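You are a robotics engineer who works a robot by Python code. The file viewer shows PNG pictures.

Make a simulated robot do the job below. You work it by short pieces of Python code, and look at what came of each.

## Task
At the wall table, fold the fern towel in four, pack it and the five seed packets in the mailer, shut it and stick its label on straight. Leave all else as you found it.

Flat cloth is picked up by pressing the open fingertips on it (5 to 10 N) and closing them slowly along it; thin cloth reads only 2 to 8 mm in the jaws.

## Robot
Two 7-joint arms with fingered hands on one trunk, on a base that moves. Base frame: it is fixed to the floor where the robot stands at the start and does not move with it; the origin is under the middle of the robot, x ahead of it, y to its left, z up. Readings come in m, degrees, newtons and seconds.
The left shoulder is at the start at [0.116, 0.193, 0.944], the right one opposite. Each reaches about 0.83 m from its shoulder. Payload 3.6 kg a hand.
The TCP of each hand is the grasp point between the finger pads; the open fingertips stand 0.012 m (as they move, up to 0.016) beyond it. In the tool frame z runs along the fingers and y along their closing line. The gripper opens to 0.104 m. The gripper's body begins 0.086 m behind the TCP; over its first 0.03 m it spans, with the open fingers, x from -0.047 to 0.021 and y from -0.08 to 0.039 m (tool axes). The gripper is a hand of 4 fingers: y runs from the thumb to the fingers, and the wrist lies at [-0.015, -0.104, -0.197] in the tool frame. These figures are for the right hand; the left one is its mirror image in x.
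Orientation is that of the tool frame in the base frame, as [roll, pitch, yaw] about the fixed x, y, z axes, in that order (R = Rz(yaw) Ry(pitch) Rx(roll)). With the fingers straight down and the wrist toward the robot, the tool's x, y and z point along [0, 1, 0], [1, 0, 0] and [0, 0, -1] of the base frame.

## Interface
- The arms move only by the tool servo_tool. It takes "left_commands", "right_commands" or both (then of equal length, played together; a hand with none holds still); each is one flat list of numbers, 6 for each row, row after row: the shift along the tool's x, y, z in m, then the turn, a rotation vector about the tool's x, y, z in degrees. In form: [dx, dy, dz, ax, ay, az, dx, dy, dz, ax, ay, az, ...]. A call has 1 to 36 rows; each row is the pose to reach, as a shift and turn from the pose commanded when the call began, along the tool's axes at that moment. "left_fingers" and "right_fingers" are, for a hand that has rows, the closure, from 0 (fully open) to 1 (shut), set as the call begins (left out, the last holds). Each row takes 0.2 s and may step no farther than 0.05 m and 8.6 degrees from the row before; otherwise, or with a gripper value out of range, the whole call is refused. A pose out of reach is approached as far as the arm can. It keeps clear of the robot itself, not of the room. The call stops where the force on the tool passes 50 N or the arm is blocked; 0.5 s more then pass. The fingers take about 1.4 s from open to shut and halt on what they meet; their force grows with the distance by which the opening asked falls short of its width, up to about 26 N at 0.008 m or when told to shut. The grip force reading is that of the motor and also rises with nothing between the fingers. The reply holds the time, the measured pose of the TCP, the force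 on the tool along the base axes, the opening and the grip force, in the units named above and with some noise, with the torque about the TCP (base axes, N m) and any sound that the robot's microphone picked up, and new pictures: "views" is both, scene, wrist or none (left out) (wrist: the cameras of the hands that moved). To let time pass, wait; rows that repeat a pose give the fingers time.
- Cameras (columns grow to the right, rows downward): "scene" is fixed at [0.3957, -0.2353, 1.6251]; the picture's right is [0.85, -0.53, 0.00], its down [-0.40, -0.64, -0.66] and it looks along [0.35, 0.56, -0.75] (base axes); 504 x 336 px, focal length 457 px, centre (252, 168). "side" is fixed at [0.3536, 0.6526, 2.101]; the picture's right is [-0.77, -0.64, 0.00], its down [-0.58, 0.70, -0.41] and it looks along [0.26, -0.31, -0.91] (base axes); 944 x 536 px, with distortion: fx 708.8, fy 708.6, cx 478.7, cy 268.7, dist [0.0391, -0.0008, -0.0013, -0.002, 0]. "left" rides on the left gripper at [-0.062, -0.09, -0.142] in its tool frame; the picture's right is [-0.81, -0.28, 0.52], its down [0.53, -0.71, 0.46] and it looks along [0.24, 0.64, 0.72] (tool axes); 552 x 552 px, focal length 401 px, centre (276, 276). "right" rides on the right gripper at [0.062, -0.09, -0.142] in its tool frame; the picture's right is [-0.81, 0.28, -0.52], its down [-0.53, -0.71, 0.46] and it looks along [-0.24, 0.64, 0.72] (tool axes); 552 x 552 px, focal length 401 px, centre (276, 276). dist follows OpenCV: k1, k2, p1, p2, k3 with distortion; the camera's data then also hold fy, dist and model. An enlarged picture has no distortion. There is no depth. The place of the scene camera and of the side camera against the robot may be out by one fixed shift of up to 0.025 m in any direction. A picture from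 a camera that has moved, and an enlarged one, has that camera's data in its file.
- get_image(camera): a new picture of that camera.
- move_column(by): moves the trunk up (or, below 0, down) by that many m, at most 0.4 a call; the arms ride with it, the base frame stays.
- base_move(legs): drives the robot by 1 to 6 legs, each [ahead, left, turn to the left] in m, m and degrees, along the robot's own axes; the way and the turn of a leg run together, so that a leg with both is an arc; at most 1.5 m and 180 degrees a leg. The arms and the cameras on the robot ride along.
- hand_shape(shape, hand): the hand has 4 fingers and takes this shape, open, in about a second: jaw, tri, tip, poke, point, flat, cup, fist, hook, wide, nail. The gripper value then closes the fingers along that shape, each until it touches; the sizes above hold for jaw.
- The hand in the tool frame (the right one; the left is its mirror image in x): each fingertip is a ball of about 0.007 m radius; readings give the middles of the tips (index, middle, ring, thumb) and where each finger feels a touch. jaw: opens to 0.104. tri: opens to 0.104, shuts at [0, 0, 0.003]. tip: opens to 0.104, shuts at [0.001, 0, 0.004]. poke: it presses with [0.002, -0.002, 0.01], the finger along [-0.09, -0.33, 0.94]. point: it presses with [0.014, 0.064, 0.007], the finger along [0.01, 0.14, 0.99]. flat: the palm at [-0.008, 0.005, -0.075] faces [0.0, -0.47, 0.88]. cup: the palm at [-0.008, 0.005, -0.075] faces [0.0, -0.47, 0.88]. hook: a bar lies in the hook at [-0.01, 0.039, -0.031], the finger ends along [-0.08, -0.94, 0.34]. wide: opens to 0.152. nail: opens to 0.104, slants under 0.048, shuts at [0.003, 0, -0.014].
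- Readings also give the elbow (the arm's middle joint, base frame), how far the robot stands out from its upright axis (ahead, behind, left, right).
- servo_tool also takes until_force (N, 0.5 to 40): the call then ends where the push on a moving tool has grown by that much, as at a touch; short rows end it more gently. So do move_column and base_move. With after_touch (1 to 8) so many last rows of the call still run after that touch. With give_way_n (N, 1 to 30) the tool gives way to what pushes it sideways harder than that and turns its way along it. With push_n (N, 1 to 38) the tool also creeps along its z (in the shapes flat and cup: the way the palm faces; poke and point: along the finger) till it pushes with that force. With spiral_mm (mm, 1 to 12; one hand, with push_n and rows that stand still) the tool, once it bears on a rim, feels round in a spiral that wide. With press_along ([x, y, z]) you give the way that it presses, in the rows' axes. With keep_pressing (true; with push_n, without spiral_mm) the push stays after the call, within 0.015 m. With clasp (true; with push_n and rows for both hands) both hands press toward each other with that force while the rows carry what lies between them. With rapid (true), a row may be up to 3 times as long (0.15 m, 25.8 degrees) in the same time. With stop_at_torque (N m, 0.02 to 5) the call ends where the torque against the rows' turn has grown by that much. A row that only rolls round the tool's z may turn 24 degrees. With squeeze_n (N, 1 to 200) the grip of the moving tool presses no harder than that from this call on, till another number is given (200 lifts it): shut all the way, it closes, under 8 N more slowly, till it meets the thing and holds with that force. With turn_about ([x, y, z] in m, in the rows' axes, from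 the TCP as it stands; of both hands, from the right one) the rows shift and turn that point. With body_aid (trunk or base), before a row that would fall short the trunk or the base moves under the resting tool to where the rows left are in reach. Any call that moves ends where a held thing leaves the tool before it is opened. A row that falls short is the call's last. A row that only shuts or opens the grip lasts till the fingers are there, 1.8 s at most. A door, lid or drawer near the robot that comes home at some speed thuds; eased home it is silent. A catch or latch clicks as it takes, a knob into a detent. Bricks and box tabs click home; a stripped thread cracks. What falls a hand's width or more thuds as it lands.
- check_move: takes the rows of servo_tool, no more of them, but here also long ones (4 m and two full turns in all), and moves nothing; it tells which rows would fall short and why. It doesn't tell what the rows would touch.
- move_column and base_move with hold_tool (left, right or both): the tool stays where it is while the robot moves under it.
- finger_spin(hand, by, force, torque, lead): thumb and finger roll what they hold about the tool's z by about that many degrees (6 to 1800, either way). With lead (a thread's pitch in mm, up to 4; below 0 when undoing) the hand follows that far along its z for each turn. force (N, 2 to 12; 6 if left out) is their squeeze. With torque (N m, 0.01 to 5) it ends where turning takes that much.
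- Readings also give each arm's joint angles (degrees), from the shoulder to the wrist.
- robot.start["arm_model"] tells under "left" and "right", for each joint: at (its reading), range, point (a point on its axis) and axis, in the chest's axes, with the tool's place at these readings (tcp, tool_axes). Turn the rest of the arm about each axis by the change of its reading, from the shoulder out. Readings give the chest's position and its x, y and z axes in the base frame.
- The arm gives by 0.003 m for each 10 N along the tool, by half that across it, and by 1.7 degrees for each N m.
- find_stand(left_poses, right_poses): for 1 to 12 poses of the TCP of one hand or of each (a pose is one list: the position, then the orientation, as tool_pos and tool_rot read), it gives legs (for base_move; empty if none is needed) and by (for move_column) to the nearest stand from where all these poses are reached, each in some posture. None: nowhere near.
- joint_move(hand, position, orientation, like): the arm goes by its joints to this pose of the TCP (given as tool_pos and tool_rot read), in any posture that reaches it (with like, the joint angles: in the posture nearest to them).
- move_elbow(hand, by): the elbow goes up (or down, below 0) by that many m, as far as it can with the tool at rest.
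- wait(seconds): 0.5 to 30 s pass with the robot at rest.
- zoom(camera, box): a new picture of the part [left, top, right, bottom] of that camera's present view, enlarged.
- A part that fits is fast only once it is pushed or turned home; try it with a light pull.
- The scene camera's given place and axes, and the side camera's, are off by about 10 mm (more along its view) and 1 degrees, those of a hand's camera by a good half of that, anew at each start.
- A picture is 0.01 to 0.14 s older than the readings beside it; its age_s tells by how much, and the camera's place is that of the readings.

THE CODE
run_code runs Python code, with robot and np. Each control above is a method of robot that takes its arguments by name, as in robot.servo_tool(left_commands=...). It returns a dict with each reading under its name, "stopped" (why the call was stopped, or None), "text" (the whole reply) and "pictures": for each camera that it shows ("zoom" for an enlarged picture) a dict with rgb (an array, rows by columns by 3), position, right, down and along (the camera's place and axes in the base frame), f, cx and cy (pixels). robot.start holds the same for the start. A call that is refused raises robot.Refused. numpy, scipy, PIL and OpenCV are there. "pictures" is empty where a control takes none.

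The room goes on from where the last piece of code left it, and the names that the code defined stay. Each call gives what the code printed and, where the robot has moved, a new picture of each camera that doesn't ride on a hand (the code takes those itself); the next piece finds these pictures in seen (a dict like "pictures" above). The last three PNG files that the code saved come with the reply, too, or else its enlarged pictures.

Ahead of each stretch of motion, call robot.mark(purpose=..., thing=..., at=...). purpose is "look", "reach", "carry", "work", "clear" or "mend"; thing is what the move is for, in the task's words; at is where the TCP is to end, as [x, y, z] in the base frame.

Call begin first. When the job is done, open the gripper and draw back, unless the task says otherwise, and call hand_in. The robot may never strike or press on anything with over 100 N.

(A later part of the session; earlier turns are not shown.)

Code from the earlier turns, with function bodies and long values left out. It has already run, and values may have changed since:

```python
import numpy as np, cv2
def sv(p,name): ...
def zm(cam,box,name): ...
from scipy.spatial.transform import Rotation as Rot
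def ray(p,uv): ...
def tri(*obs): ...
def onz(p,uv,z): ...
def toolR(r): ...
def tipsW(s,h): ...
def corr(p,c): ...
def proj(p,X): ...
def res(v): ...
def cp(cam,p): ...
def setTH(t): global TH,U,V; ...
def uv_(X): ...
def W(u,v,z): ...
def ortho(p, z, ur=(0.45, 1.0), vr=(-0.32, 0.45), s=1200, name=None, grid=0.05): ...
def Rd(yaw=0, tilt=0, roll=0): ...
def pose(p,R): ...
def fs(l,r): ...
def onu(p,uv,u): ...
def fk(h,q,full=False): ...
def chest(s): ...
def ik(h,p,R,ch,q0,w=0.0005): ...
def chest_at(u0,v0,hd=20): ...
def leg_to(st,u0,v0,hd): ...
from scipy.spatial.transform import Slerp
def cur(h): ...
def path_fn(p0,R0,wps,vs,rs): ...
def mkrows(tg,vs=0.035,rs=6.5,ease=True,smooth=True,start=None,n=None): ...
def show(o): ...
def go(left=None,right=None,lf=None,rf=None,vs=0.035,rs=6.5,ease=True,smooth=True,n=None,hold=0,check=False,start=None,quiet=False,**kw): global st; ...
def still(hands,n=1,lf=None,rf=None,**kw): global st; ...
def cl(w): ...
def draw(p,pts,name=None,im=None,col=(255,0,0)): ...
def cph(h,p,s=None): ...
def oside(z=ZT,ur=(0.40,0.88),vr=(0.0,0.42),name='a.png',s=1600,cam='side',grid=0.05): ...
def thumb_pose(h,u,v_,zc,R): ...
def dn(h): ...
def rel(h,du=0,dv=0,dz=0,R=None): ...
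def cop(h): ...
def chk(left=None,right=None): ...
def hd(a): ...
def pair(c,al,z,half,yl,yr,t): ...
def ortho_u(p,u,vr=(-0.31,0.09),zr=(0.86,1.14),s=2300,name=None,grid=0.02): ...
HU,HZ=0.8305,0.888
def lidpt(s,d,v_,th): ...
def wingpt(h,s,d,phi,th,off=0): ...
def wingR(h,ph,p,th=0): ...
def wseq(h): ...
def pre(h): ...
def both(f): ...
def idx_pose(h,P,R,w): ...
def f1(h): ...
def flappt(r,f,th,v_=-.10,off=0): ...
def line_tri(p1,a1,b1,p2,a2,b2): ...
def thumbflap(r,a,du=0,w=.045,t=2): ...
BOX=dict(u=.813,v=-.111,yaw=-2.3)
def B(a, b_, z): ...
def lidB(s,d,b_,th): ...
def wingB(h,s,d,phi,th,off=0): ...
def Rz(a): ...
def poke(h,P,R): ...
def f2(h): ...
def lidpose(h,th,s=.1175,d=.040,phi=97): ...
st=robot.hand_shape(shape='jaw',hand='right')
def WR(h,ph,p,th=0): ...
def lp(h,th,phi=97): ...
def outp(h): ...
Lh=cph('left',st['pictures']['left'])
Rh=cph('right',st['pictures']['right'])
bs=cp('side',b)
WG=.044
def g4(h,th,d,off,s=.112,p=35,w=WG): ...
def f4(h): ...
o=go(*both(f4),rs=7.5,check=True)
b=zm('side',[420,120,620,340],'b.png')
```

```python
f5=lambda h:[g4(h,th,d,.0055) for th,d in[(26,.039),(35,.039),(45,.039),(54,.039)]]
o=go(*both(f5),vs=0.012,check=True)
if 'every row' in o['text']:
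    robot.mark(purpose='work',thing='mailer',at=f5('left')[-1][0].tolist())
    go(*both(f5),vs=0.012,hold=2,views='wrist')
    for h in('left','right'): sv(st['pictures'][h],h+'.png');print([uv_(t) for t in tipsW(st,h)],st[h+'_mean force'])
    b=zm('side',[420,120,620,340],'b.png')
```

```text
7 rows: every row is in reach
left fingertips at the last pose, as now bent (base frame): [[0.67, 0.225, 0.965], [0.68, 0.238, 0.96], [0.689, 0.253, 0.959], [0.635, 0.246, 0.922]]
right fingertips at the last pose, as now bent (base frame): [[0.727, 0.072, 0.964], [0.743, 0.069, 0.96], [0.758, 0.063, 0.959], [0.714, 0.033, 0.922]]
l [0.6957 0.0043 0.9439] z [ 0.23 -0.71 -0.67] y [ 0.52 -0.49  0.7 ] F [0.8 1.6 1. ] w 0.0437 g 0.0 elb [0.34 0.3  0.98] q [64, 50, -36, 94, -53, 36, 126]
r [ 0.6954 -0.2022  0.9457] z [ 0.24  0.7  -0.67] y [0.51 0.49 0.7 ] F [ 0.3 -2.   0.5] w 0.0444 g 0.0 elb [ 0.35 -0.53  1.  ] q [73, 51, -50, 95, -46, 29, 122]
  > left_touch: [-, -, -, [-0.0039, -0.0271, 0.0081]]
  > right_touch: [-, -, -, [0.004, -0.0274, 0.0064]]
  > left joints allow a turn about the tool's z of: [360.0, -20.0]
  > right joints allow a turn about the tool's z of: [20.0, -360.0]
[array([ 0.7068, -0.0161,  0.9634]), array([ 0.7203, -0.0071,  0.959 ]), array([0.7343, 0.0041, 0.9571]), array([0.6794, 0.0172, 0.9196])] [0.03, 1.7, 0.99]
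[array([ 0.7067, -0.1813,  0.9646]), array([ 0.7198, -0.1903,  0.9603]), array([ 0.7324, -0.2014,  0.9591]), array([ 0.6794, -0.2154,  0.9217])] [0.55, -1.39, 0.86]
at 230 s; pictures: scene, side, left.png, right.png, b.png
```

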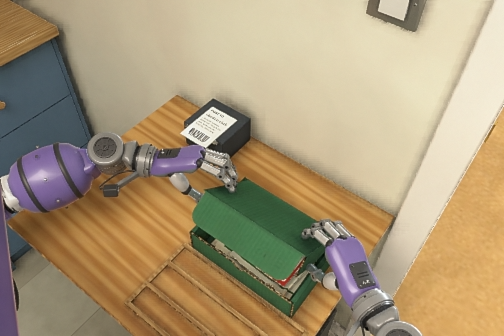

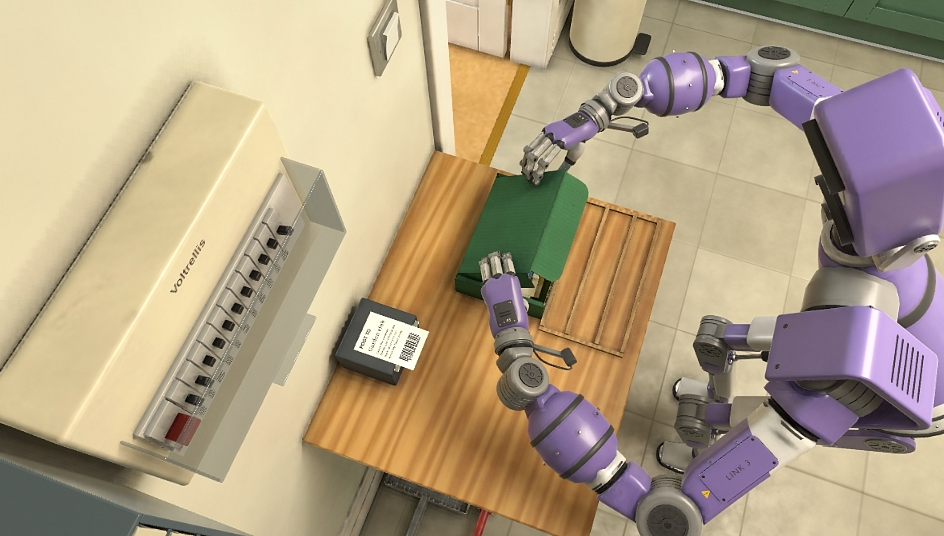

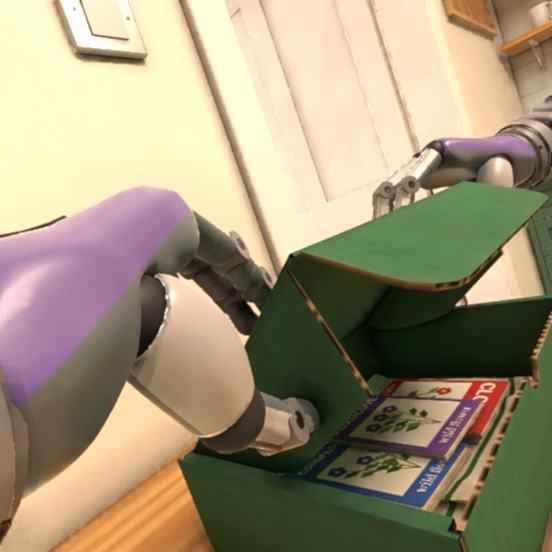

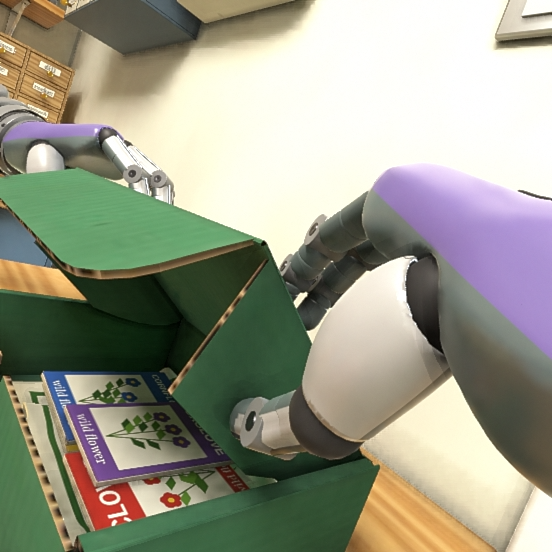

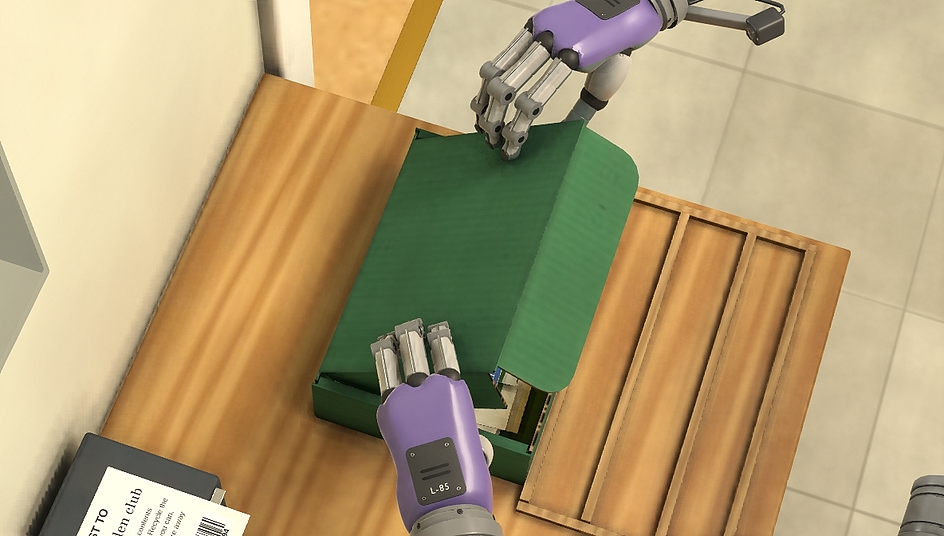

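```python
Lh=cph('left',st['pictures']['left']);Rh=cph('right',st['pictures']['right']);bs=cp('side',b)
print('crL',uv_(tri((Lh,(293,254)),(bs,(491,375)))[0]),'crR',uv_(tri((Rh,(261,241)),(bs,(583,121)))[0]),'FLt',uv_(onz(Lh,(460,533),.888)),'FRt',uv_(onz(Rh,(77,538),.888)))
P0=tipsW(st,'left')[0];rel0=P0-B(0,0,HZ);a_,z_=rel0@U,rel0[2]
TH0=54;s_i=-a_*np.sin(np.radians(TH0))+z_*np.cos(np.radians(TH0));d_i=-a_*np.cos(np.radians(TH0))-z_*np.sin(np.radians(TH0));print(s_i,d_i,rel0@V)
WL=.058
def lidfinger(th,yaw=-72,tilt=26,w=WL,bv=.080,s=.115,d=-.0095):
    R=Rd(yaw,tilt);return (lidB(s,d,bv,th)-R@np.array([-.006,w/2+.007,.0038]),R)
def flapthumb(f,th,off=.009,r=.047,bv=.035,w=.06,yaw=12,tilt=55):
    ff=np.radians(f);R=Rd(yaw,tilt)
    return (lidB(.167+r*np.cos(ff)+off*np.sin(ff),r*np.sin(ff)-off*np.cos(ff),bv,th)-R@np.array([0,-(w/2+.0075),.003]),R)
Pe,Re=flapthumb(62,55,.03);S_=Slerp([0,1],Rot.from_matrix([cur('right')[1],Re]))
Rp=[(W(.69,-.235,.965),S_(.12).as_matrix()),(W(.635,-.225,1.01),S_(.45).as_matrix()),(W(.60,-.14,1.025),S_(.8).as_matrix()),(Pe,Re)]
print(uv_(Pe))
o=go(None,Rp,rs=7,check=True)
chk([lidfinger(55),lidfinger(58),lidfinger(70),lidfinger(90)],[(Pe,Re),flapthumb(107,58),flapthumb(107,70),flapthumb(107,70)])
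```

```text
crL [0.6589 0.011  0.9907] crR [ 0.6608 -0.2065  0.9917] FLt [0.6223 0.0158 0.888 ] FRt [ 0.6253 -0.2123  0.888 ]
0.11529565097906239 -0.009465270602719615 0.08389749388300437
[ 0.6208 -0.061   1.0216]
10 rows: right hand would fall short: row 6, 7, 8 (row 6: joint 4 at its end (1 is at the shoulder); short by 0.004 m and 1.0 degrees; another posture of the arm reaches the last pose; with body_aid the robot looks for a place from which the rows are in reach)
right fingertips at the last pose, as now bent (base frame): [[0.619, 0.172, 1.043], [0.628, 0.157, 1.043], [0.634, 0.142, 1.045], [0.591, 0.149, 0.995]]
every row is in reach
at 230 s; pictures: scene, side
```

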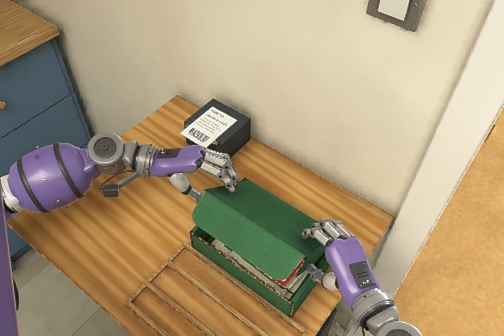

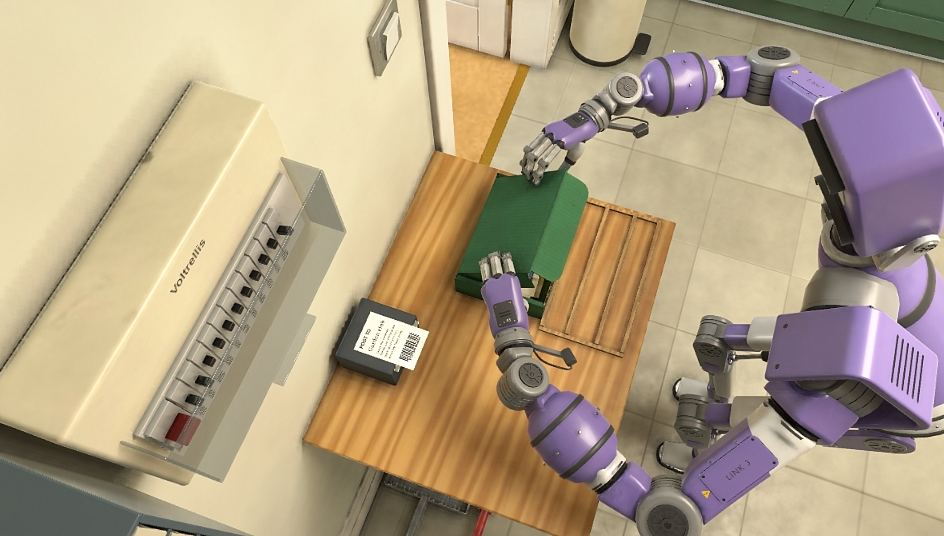

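```python
print(BOX, WL)
zm('side',[420,120,620,340],'b.png')
p=robot.get_image(camera='scene'); sv(p['pictures']['scene'],'sc.png')
print(p['text'])
```

```text
{'u': 0.7945, 'v': -0.1, 'yaw': 0} 0.058
taken
at 230 s; pictures: b.png, sc.png
```

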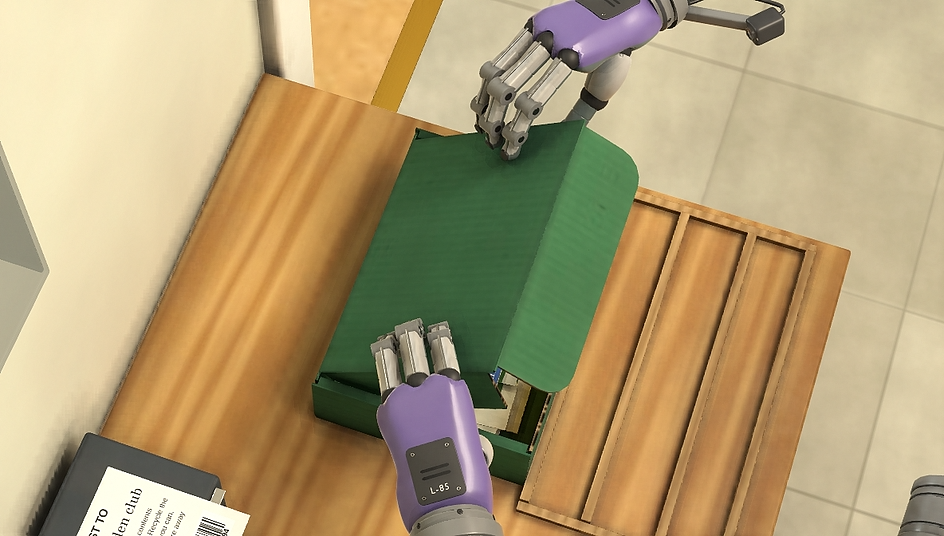

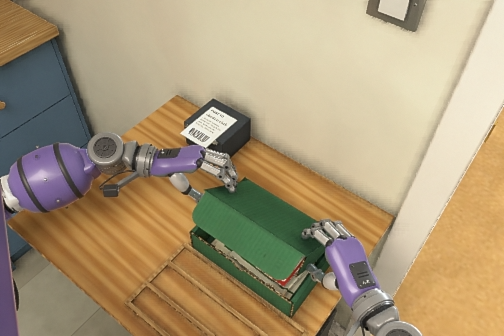

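```python
show(st)
Pe,Re=flapthumb(62,55,.03)
print(uv_(Pe))
for h in('left','right'): print(h,[uv_(t) for t in tipsW(st,h)])
for th in (54,58,70,78,90):
    print(th,'lid front',uv_(lidB(.167,0,0,th)),[ (f,uv_(lidB(.167+.06*np.cos(np.radians(f)),.06*np.sin(np.radians(f)),0,th))[[0,2]].tolist()) for f in (65,90,100,107)])
p0,R0=cur('right')
print(np.round(uv_(R0[:,2]),2),np.round(uv_(R0[:,1]),2))
for h in('left','right'):
    p=robot.get_image(camera=h)['pictures'][h]; sv(p,h+'.png')
```

```text
l [0.6957 0.0043 0.9439] z [ 0.23 -0.71 -0.67] y [ 0.52 -0.49  0.7 ] F [0.8 1.6 1. ] w 0.0437 g 0.0 elb [0.34 0.3  0.98] q [64, 50, -36, 94, -53, 36, 126]
r [ 0.6954 -0.2022  0.9457] z [ 0.24  0.7  -0.67] y [0.51 0.49 0.7 ] F [ 0.3 -2.   0.5] w 0.0444 g 0.0 elb [ 0.35 -0.53  1.  ] q [73, 51, -50, 95, -46, 29, 122]
  > left_touch: [-, -, -, [-0.0039, -0.0271, 0.0081]]
  > right_touch: [-, -, -, [0.004, -0.0274, 0.0064]]
  > left joints allow a turn about the tool's z of: [360.0, -20.0]
  > right joints allow a turn about the tool's z of: [20.0, -360.0]
[ 0.6208 -0.061   1.0216]
left [array([ 0.7068, -0.0161,  0.9634]), array([ 0.7203, -0.0071,  0.959 ]), array([0.7343, 0.0041, 0.9571]), array([0.6794, 0.0172, 0.9196])]
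right [array([ 0.7067, -0.1813,  0.9646]), array([ 0.7198, -0.1903,  0.9603]), array([ 0.7324, -0.2014,  0.9591]), array([ 0.6794, -0.2154,  0.9217])]
54 lid front [ 0.6594 -0.1     0.9862] [(65, [0.6069, 0.9571]), (90, [0.6241, 0.9376]), (100, [0.6331, 0.9322]), (107, [0.6399, 0.9294])]
58 lid front [ 0.6529 -0.1     0.9765] [(65, [0.6026, 0.9438]), (90, [0.6211, 0.9256]), (100, [0.6304, 0.9209]), (107, [0.6373, 0.9185])]
70 lid front [ 0.6376 -0.1     0.9451] [(65, [0.5951, 0.9027]), (90, [0.6171, 0.8887]), (100, [0.6272, 0.886]), (107, [0.6344, 0.8852])]
78 lid front [ 0.6311 -0.1     0.9227] [(65, [0.595, 0.8748]), (90, [0.6187, 0.864]), (100, [0.6291, 0.8628]), (107, [0.6364, 0.8629])]
90 lid front [ 0.6275 -0.1     0.888 ] [(65, [0.6021, 0.8336]), (90, [0.6275, 0.828]), (100, [0.6379, 0.8289]), (107, [0.645, 0.8306])]
[ 0.24  0.7  -0.67] [0.51 0.49 0.7 ]
at 230 s; pictures: left.png, right.png
```

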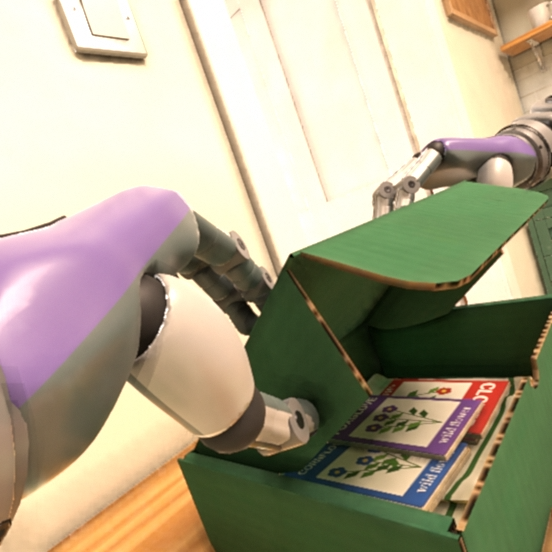

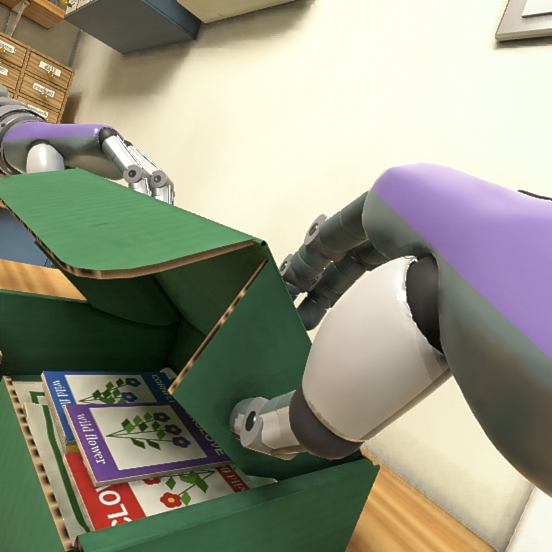

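```python
p0,R0=cur('right')
sl=Slerp([0,1],Rot.from_matrix([R0,Re]))
def thumbpose(u,v,z,R,w=.06): return (W(u,v,z)-R@np.array([0,-(w/2+.0075),.003]),R)
print(uv_(Pe+Re@np.array([0,-.0375,.003])))
RP=[thumbpose(.677,-.245,.942,sl(.08).as_matrix()),thumbpose(.66,-.235,.995,sl(.3).as_matrix()),thumbpose(.628,-.15,1.012,sl(.65).as_matrix()),(Pe,Re)]
for p,R in RP: print(uv_(p),uv_(R[:,2]).round(2))
LP=[lidfinger(55)]
print(uv_(LP[0][0]))
o=go(left=LP,right=RP,check=True,vs=.03)
```

```text
[ 0.6022 -0.065   0.9892]
[ 0.696  -0.2296  0.9706] [ 0.3   0.68 -0.67]
[ 0.6798 -0.2223  1.0244] [ 0.45  0.6  -0.66]
[ 0.6479 -0.1418  1.0428] [ 0.66  0.41 -0.63]
[ 0.6208 -0.061   1.0216] [ 0.8   0.17 -0.57]
[0.7009 0.0142 0.9494]
10 rows: every row is in reach
left fingertips at the last pose, as now bent (base frame): [[0.666, 0.225, 0.96], [0.68, 0.236, 0.96], [0.693, 0.247, 0.964], [0.637, 0.271, 0.935]]
right fingertips at the last pose, as now bent (base frame): [[0.619, 0.172, 1.043], [0.628, 0.157, 1.043], [0.634, 0.142, 1.045], [0.591, 0.149, 0.995]]
at 230 s; pictures: scene, side
```

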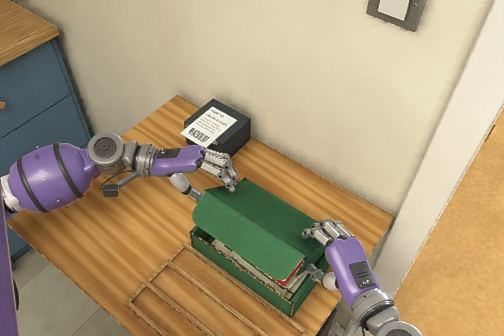

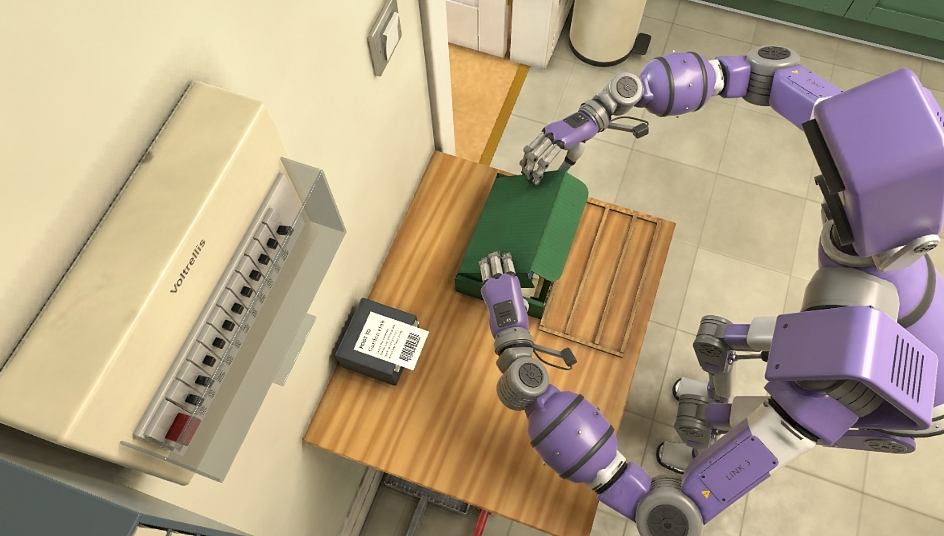

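```python
pl,Rl=cur('left'); Pl,Rl1=lidfinger(55)
sll=Slerp([0,1],Rot.from_matrix([Rl,Rl1]))
tip1=Pl+Rl1@np.array([-.006,WL/2+.007,.0038])
LP=[(tip1-sll(a).as_matrix()@np.array([-.006,WL/2+.007,.0038]),sll(a).as_matrix()) for a in(.3,.7,.95,1)]
robot.mark(purpose='reach',thing='mailer front flap',at=Pe.tolist())
go(left=LP,right=RP,lf=cl(WL),rf=cl(.06),vs=.03,rs=6,views='wrist')
for h in('left','right'):
    print(h,[uv_(t) for t in tipsW(st,h)]); sv(st['pictures'][h],h+'.png')
zm('side',[420,120,620,340],'b.png')
```

```text
l [0.701  0.0118 0.951 ] z [ 0.13 -0.42 -0.9 ] y [ 0.27 -0.86  0.44] F [0.6 0.6 2.6] w 0.0577 g 0.0 elb [0.39 0.3  1.03] q [86, 48, -48, 86, -66, 59, 126]
r [ 0.6216 -0.0603  1.0208] z [ 0.79  0.18 -0.58] y [0.57 0.12 0.81] F [ 0.6 -0.5 -0.1] w 0.0602 g 0.0 elb [ 0.5  -0.37  1.16] q [127, 17, -116, 133, -8, -104, 112]
  > left_touch: [[-0.0091, 0.0349, 0.0116], -, -, -]
  > left joints allow a turn about the tool's z of: [310.0, -20.0]
  > right joints allow a turn about the tool's z of: [90.0, -100.0]
left [array([ 0.7045, -0.0221,  0.9635]), array([ 0.7219, -0.017 ,  0.9632]), array([ 0.7375, -0.011 ,  0.9679]), array([0.6911, 0.0424, 0.9318])]
right [array([ 0.644 , -0.0482,  1.0485]), array([ 0.6482, -0.0663,  1.0481]), array([ 0.6482, -0.082 ,  1.0505]), array([ 0.6021, -0.0647,  0.9881])]
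at 233 s; pictures: scene, side, left.png, right.png, b.png
```

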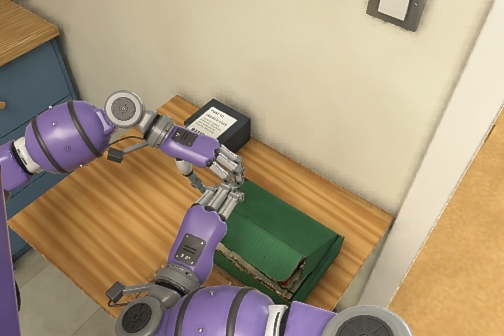

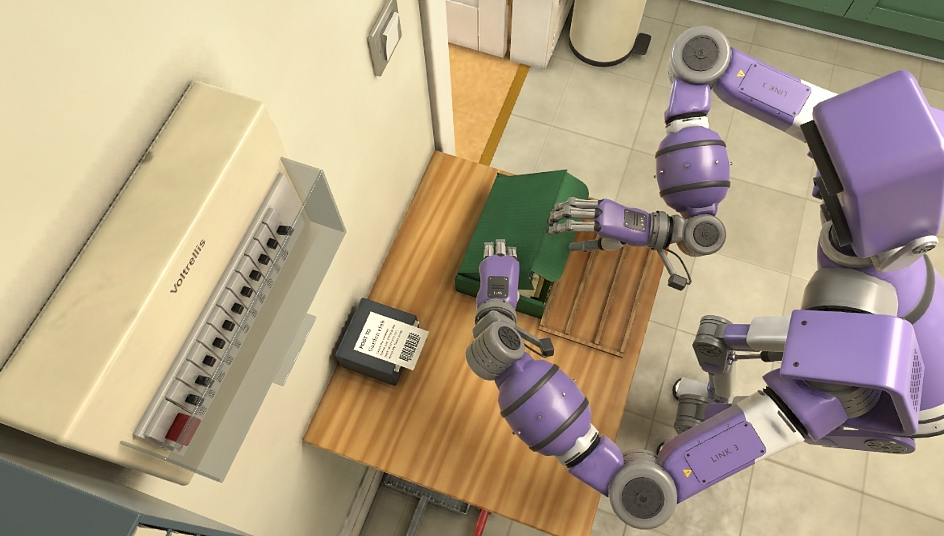

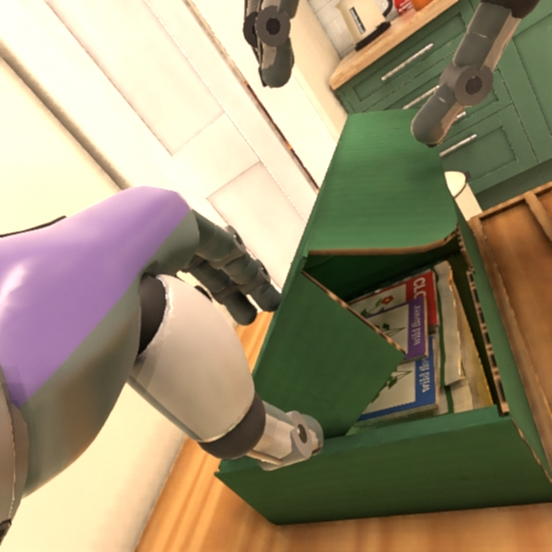

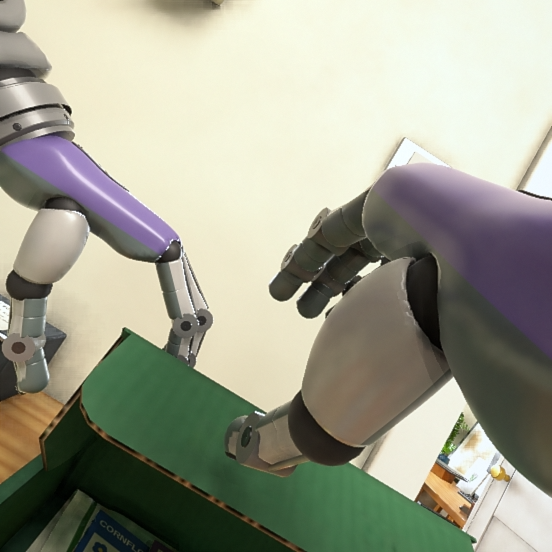

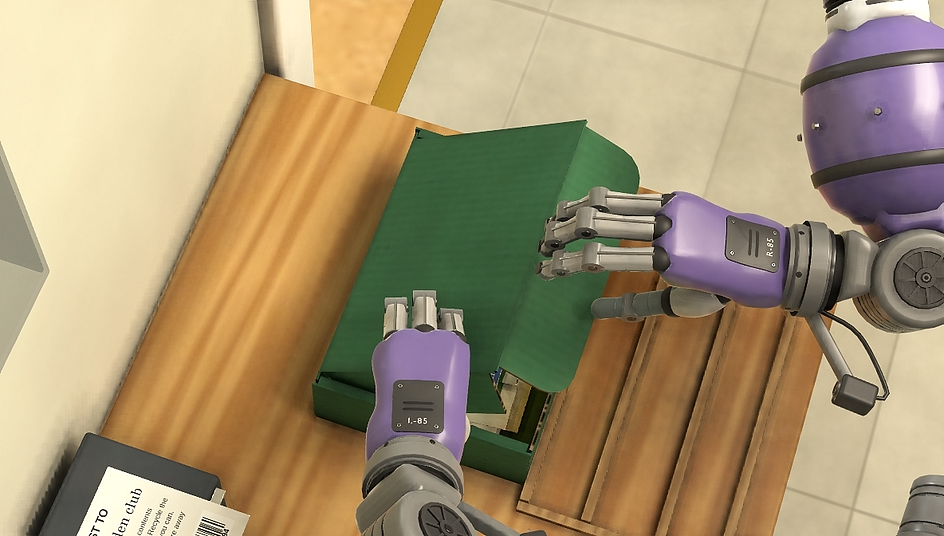

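```python
seq=[(68,56),(80,58),(93,60),(105,62)]
RP=[flapthumb(f,t) for f,t in seq]; LP=[lidfinger(t) for f,t in seq]
o=go(left=LP,right=RP,check=True,vs=.012)
if 'every row' in o['text']:
    robot.mark(purpose='work',thing='mailer front flap',at=RP[-1][0].tolist())
    go(left=LP,right=RP,vs=.012,views='wrist')
    for h in('left','right'):
        print(h,[uv_(t) for t in tipsW(st,h)]); sv(st['pictures'][h],h+'.png')
    zm('side',[420,120,620,340],'b.png')
```

```text
7 rows: every row is in reach
left fingertips at the last pose, as now bent (base frame): [[0.661, 0.221, 0.95], [0.675, 0.23, 0.95], [0.688, 0.242, 0.954], [0.626, 0.276, 0.919]]
right fingertips at the last pose, as now bent (base frame): [[0.646, 0.183, 0.985], [0.655, 0.168, 0.985], [0.661, 0.153, 0.987], [0.613, 0.154, 0.923]]
l [0.6914 0.0147 0.9394] z [ 0.14 -0.41 -0.9 ] y [ 0.28 -0.86  0.44] F [ 0.7 -0.2  1.7] w 0.0579 g 0.0 elb [0.39 0.31 1.03] q [83, 50, -48, 89, -67, 56, 126]
r [ 0.6471 -0.0606  0.9569] z [ 0.8   0.17 -0.57] y [0.56 0.12 0.82] F [-1.6  0.2  1.3] w 0.0602 g 0.0 elb [ 0.5  -0.37  1.11] q [117, 17, -121, 123, -19, -99, 114]
  > left_touch: [[-0.0095, 0.0353, 0.0098], -, -, -]
  > right_touch: [-, -, -, [-0.0044, -0.0397, 0.0113]]
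  > left joints allow a turn about the tool's z of: [310.0, -20.0]
  > right joints allow a turn about the tool's z of: [110.0, -290.0]
left [array([ 0.6969, -0.0186,  0.9511]), array([ 0.7127, -0.0139,  0.9513]), array([ 0.7282, -0.0078,  0.9561]), array([0.6812, 0.0455, 0.9205])]
right [array([ 0.6692, -0.0483,  0.9848]), array([ 0.6734, -0.0664,  0.9846]), array([ 0.6733, -0.0821,  0.9871]), array([ 0.6281, -0.0652,  0.924 ])]
at 235 s; pictures: scene, side, left.png, right.png, b.png
```

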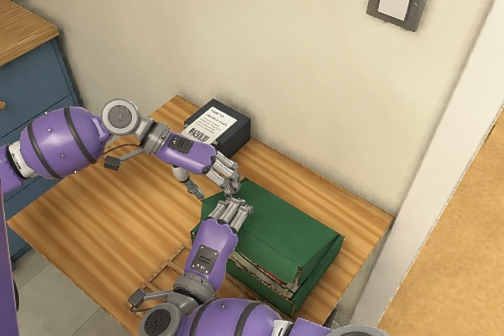

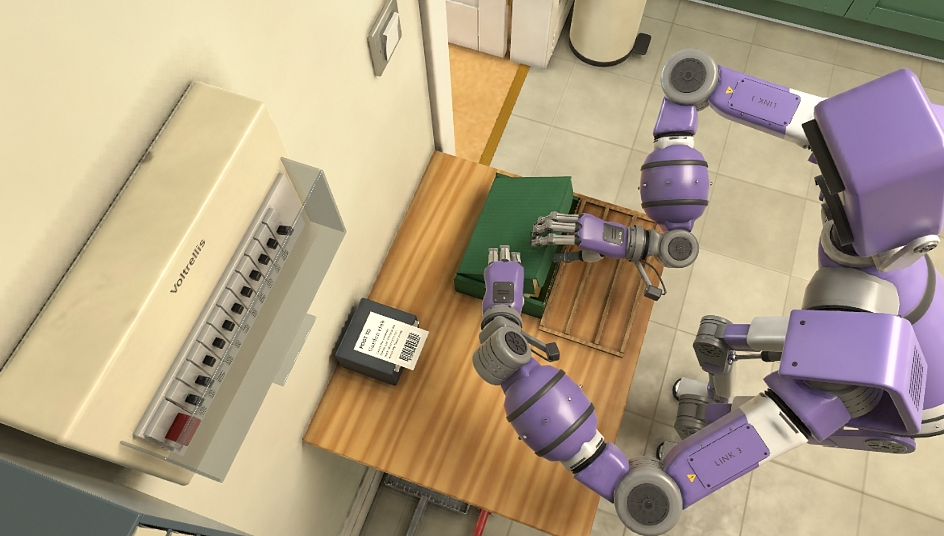

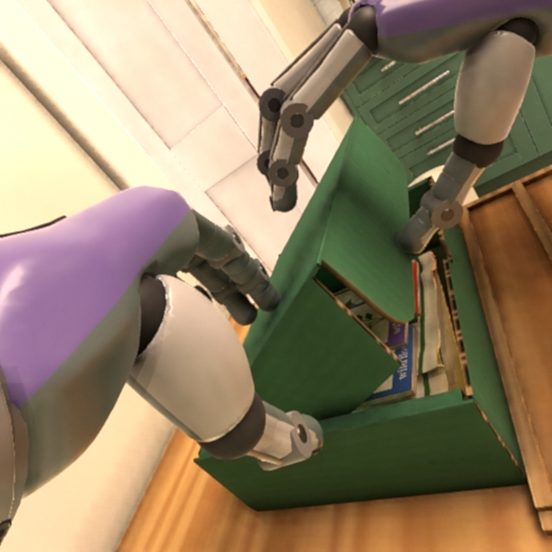

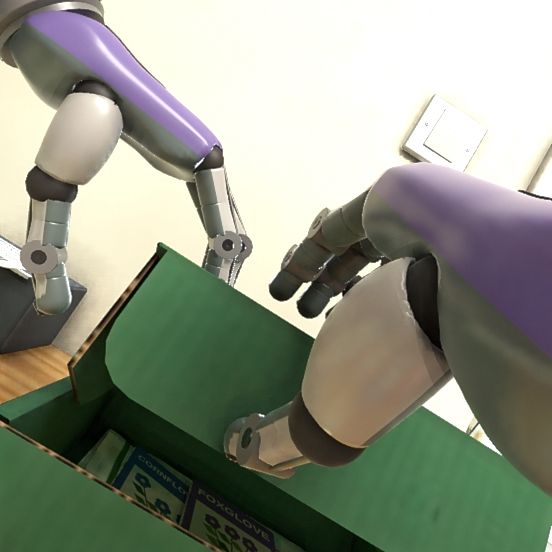

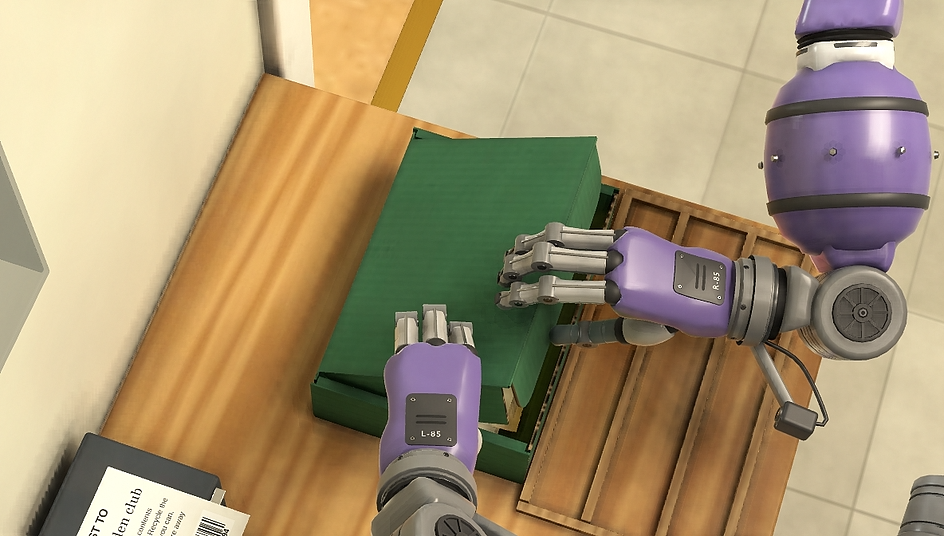

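```python
Rt=Rd(12,55)
RP=[flapthumb(106,66),flapthumb(106,70),thumbpose(.625,-.065,.9005,Rt),thumbpose(.624,-.065,.900,Rt)]
LP=[lidfinger(t) for t in (66,70,73.5,77)]
for p,R in RP: print(uv_(p+R@np.array([0,-.0375,.003])))
print(uv_(tipsW(st,'left')[3]), uv_(LP[-1][0]+LP[-1][1]@np.array([0,-.0365,.003])))
o=go(left=LP,right=RP,check=True,vs=.006)
if 'every row' in o['text']:
    robot.mark(purpose='work',thing='mailer lid and flap',at=LP[-1][0].tolist())
    go(left=LP,right=RP,vs=.006,views='wrist')
    for h in('left','right'):
        print(h,[uv_(t) for t in tipsW(st,h)]); sv(st['pictures'][h],h+'.png')
    zm('side',[420,120,620,340],'b.png')
```

```text
[ 0.6265 -0.065   0.9106]
[ 0.6253 -0.065   0.8989]
[ 0.625  -0.065   0.9005]
[ 0.624 -0.065  0.9  ]
[0.6812 0.0455 0.9205] [0.67   0.0442 0.8921]
8 rows: every row is in reach
left fingertips at the last pose, as now bent (base frame): [[0.651, 0.217, 0.921], [0.664, 0.226, 0.922], [0.677, 0.237, 0.926], [0.615, 0.271, 0.89]]
right fingertips at the last pose, as now bent (base frame): [[0.642, 0.181, 0.96], [0.652, 0.166, 0.96], [0.657, 0.151, 0.962], [0.609, 0.152, 0.899]]
l [0.6808 0.0147 0.9133] z [ 0.13 -0.43 -0.89] y [ 0.28 -0.85  0.45] F [2.8 1.3 4.4] w 0.0595 g 0.1 elb [0.37 0.31 1.02] q [79, 50, -48, 90, -66, 54, 123]
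r [ 0.6425 -0.0615  0.9309] z [ 0.8   0.17 -0.57] y [0.56 0.12 0.82] F [-2.7 -0.5 -0.6] w 0.0608 g 0.1 elb [ 0.49 -0.37  1.08] q [112, 17, -120, 121, -24, -99, 113]
  > left_touch: [[-0.0087, 0.0393, 0.0111], -, -, -]
  > right_touch: [-, -, -, [-0.0029, -0.0383, 0.0091]]
  > left joints allow a turn about the tool's z of: [310.0, -20.0]
  > right joints allow a turn about the tool's z of: [110.0, -120.0]
left [array([ 0.6856, -0.0196,  0.926 ]), array([ 0.702 , -0.0137,  0.9256]), array([ 0.7176, -0.0076,  0.9303]), array([0.6706, 0.0452, 0.894 ])]
right [array([ 0.6647, -0.0494,  0.9588]), array([ 0.6688, -0.0676,  0.9586]), array([ 0.6686, -0.0832,  0.9611]), array([ 0.6225, -0.0658,  0.896 ])]
at 237 s; pictures: scene, side, left.png, right.png, b.png
```

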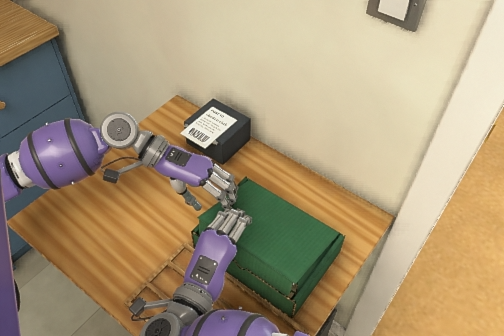

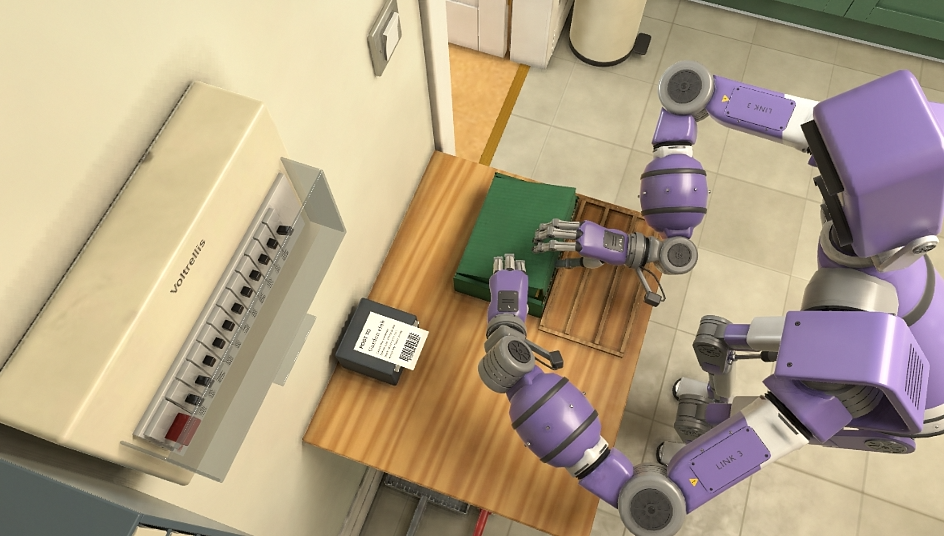

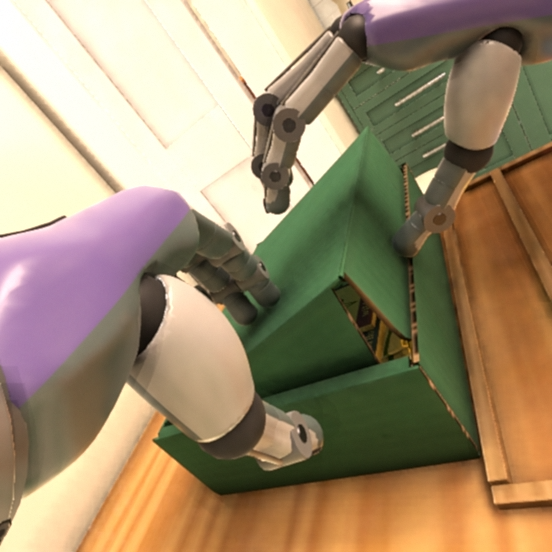

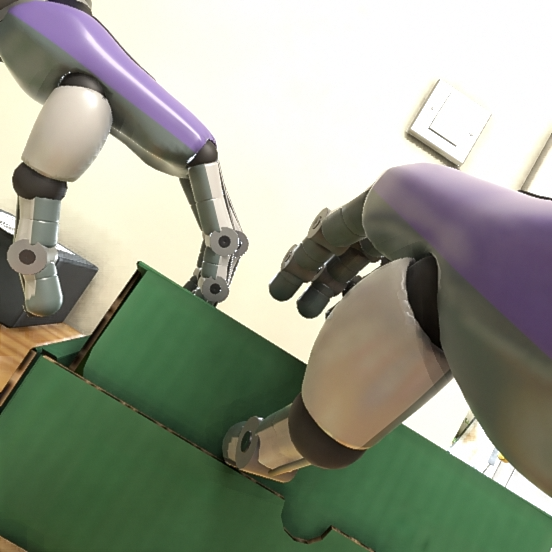

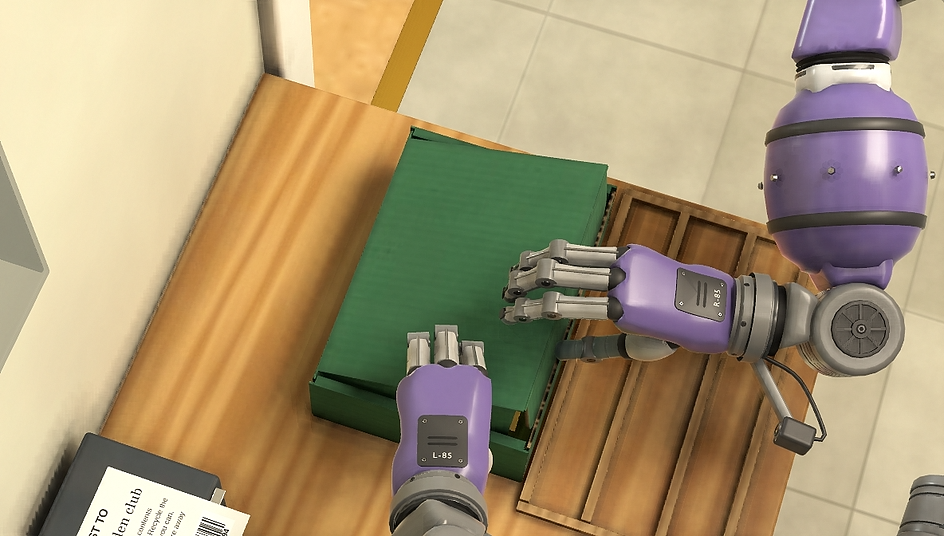

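```python
def midpose(u,v,z,R,w=.06): return (W(u,v,z)-R@np.array([-.011,w/2+.007,.004]),R)
RP=[midpose(.660,-.072,.955,Rd(12,46)),midpose(.655,-.095,.928,Rd(12,26))]
LP=[lidfinger(78),lidfinger(81)]
for p,R in RP: print(uv_(p+R@np.array([0,-.0375,.003])))
RP2=[midpose(.652,-.095,.893,Rd(12,26))]; LP2=[lidfinger(90.5)]
print(uv_(LP2[0][0]+LP2[0][1]@np.array([0,-.0365,.003])),uv_(RP2[0][0]+RP2[0][1]@np.array([0,-.0365,.003])))
o=go(left=LP+LP2,right=RP+RP2,check=True,vs=.015,rs=5)
if 'every row' in o['text']:
    robot.mark(purpose='work',thing='mailer lid',at=RP2[-1][0].tolist())
    go(left=LP,right=RP,vs=.015,rs=5)
    go(left=LP2,right=RP2,vs=.005,ease=False,until_force=9,views='wrist')
    for h in('left','right'):
        print(h,[uv_(t) for t in tipsW(st,h)]); sv(st['pictures'][h],h+'.png')
    zm('side',[420,120,620,340],'b.png')
```

```text
[ 0.6064 -0.0721  0.9021]
[ 0.5868 -0.0983  0.8962]
[0.6649 0.0442 0.8654] [ 0.5847 -0.0981  0.8617]
10 rows: every row is in reach
left fingertips at the last pose, as now bent (base frame): [[0.646, 0.212, 0.893], [0.658, 0.223, 0.892], [0.671, 0.234, 0.896], [0.609, 0.269, 0.862]]
right fingertips at the last pose, as now bent (base frame): [[0.636, 0.149, 0.894], [0.646, 0.134, 0.894], [0.653, 0.12, 0.898], [0.581, 0.106, 0.861]]
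l [0.6771 0.0144 0.8996] z [ 0.14 -0.41 -0.9 ] y [ 0.28 -0.86  0.44] F [-0.2  0.7  2.4] w 0.0572 g 0.0 elb [0.37 0.31 1.01] q [78, 51, -48, 91, -67, 53, 123]
r [ 0.619  -0.0918  0.9169] z [ 0.43  0.1  -0.9 ] y [0.88 0.19 0.44] F [-0.4  0.5  0.8] w 0.0591 g 0.1 elb [ 0.49 -0.42  1.12] q [118, 27, -109, 129, 12, -85, 103]
  > left_touch: [[-0.009, 0.036, 0.0109], -, -, -]
  > left joints allow a turn about the tool's z of: [320.0, -30.0]
  > right joints allow a turn about the tool's z of: [70.0, -360.0]
l [0.6746 0.0125 0.8837] z [ 0.13 -0.41 -0.9 ] y [ 0.27 -0.86  0.43] F [-0.3  0.3 -1. ] w 0.0582 g 0.0 elb [0.37 0.31 1.01] q [76, 50, -48, 90, -66, 52, 121]
r [ 0.6142 -0.0913  0.8815] z [ 0.43  0.09 -0.9 ] y [0.88 0.19 0.44] F [ 0.1 -0.   2.5] w 0.0603 g 0.1 elb [ 0.48 -0.41  1.1 ] q [114, 25, -112, 127, 7, -85, 106]
  > right_touch: [-, [-0.0111, 0.0382, 0.0118], -, -]
  > left joints allow a turn about the tool's z of: [320.0, -30.0]
  > right joints allow a turn about the tool's z of: [70.0, -360.0]
left [array([ 0.6798, -0.0219,  0.8957]), array([ 0.6956, -0.0163,  0.8954]), array([ 0.7113, -0.0103,  0.9002]), array([0.6645, 0.0434, 0.865 ])]
right [array([ 0.6466, -0.0769,  0.8943]), array([ 0.6511, -0.0946,  0.8947]), array([ 0.6521, -0.1104,  0.8978]), array([ 0.5826, -0.098 ,  0.8626])]
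at 241 s; pictures: scene, side, left.png, right.png, b.png
```

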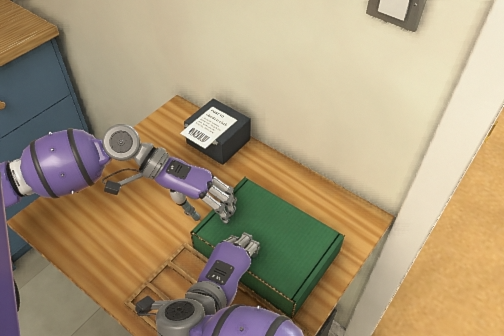

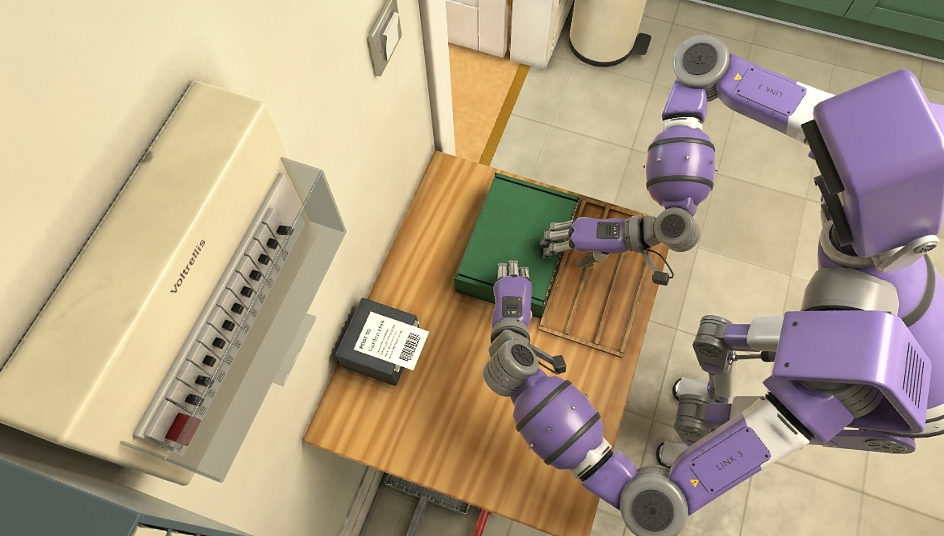

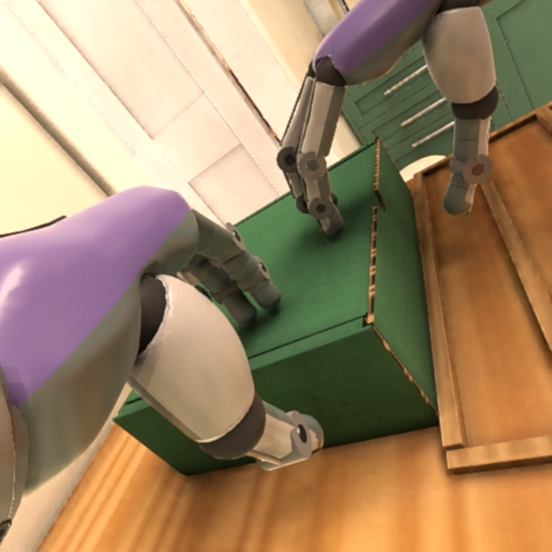

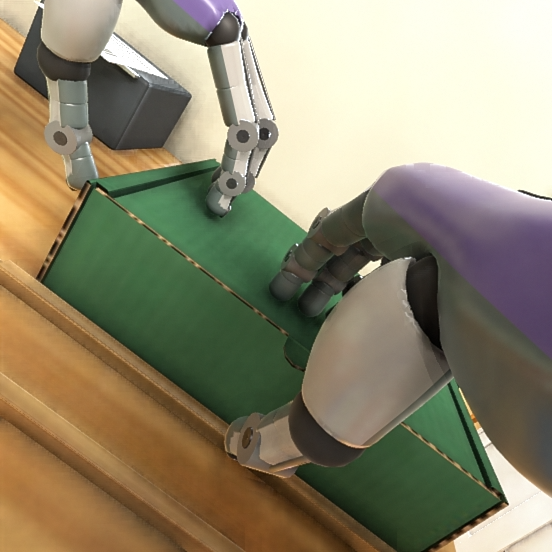

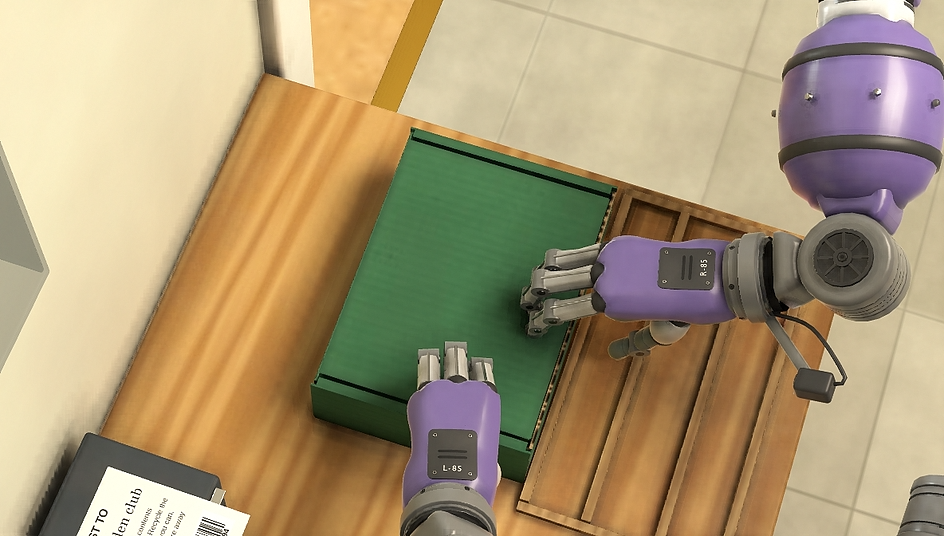

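```python
robot.mark(purpose='work',thing='mailer lid',at=rel('right',dz=-.005)[0].tolist())
go(right=[rel('right',dz=-.005)],n=3,ease=False,until_force=5,views='wrist')
print([uv_(t) for t in tipsW(st,'right')]); sv(st['pictures']['right'],'right.png')
Zs=zm('side',[325,280,445,400],'l1.png')
Zc=zm('scene',[170,90,266,170],'l2.png')
```

```text
l [0.6746 0.0126 0.884 ] z [ 0.13 -0.41 -0.9 ] y [ 0.27 -0.86  0.43] F [-0.   0.2 -0.1] w 0.0583 g 0.1 elb [0.37 0.31 1.01] q [76, 50, -48, 90, -66, 52, 121]
r [ 0.6159 -0.0908  0.8783] z [ 0.44  0.09 -0.9 ] y [0.88 0.19 0.44] F [ 0.3 -1.   5.8] w 0.0598 g 0.0 elb [ 0.48 -0.41  1.1 ] q [114, 25, -112, 126, 6, -85, 106]
  > right_touch: [-, [-0.0117, 0.0382, 0.0118], -, -]
  > right joints allow a turn about the tool's z of: [70.0, -360.0]
[array([ 0.6482, -0.0765,  0.8911]), array([ 0.6528, -0.0941,  0.8915]), array([ 0.6537, -0.1099,  0.8946]), array([ 0.5842, -0.0976,  0.8593])]
at 242 s; pictures: scene, side, right.png, l1.png, l2.png
```

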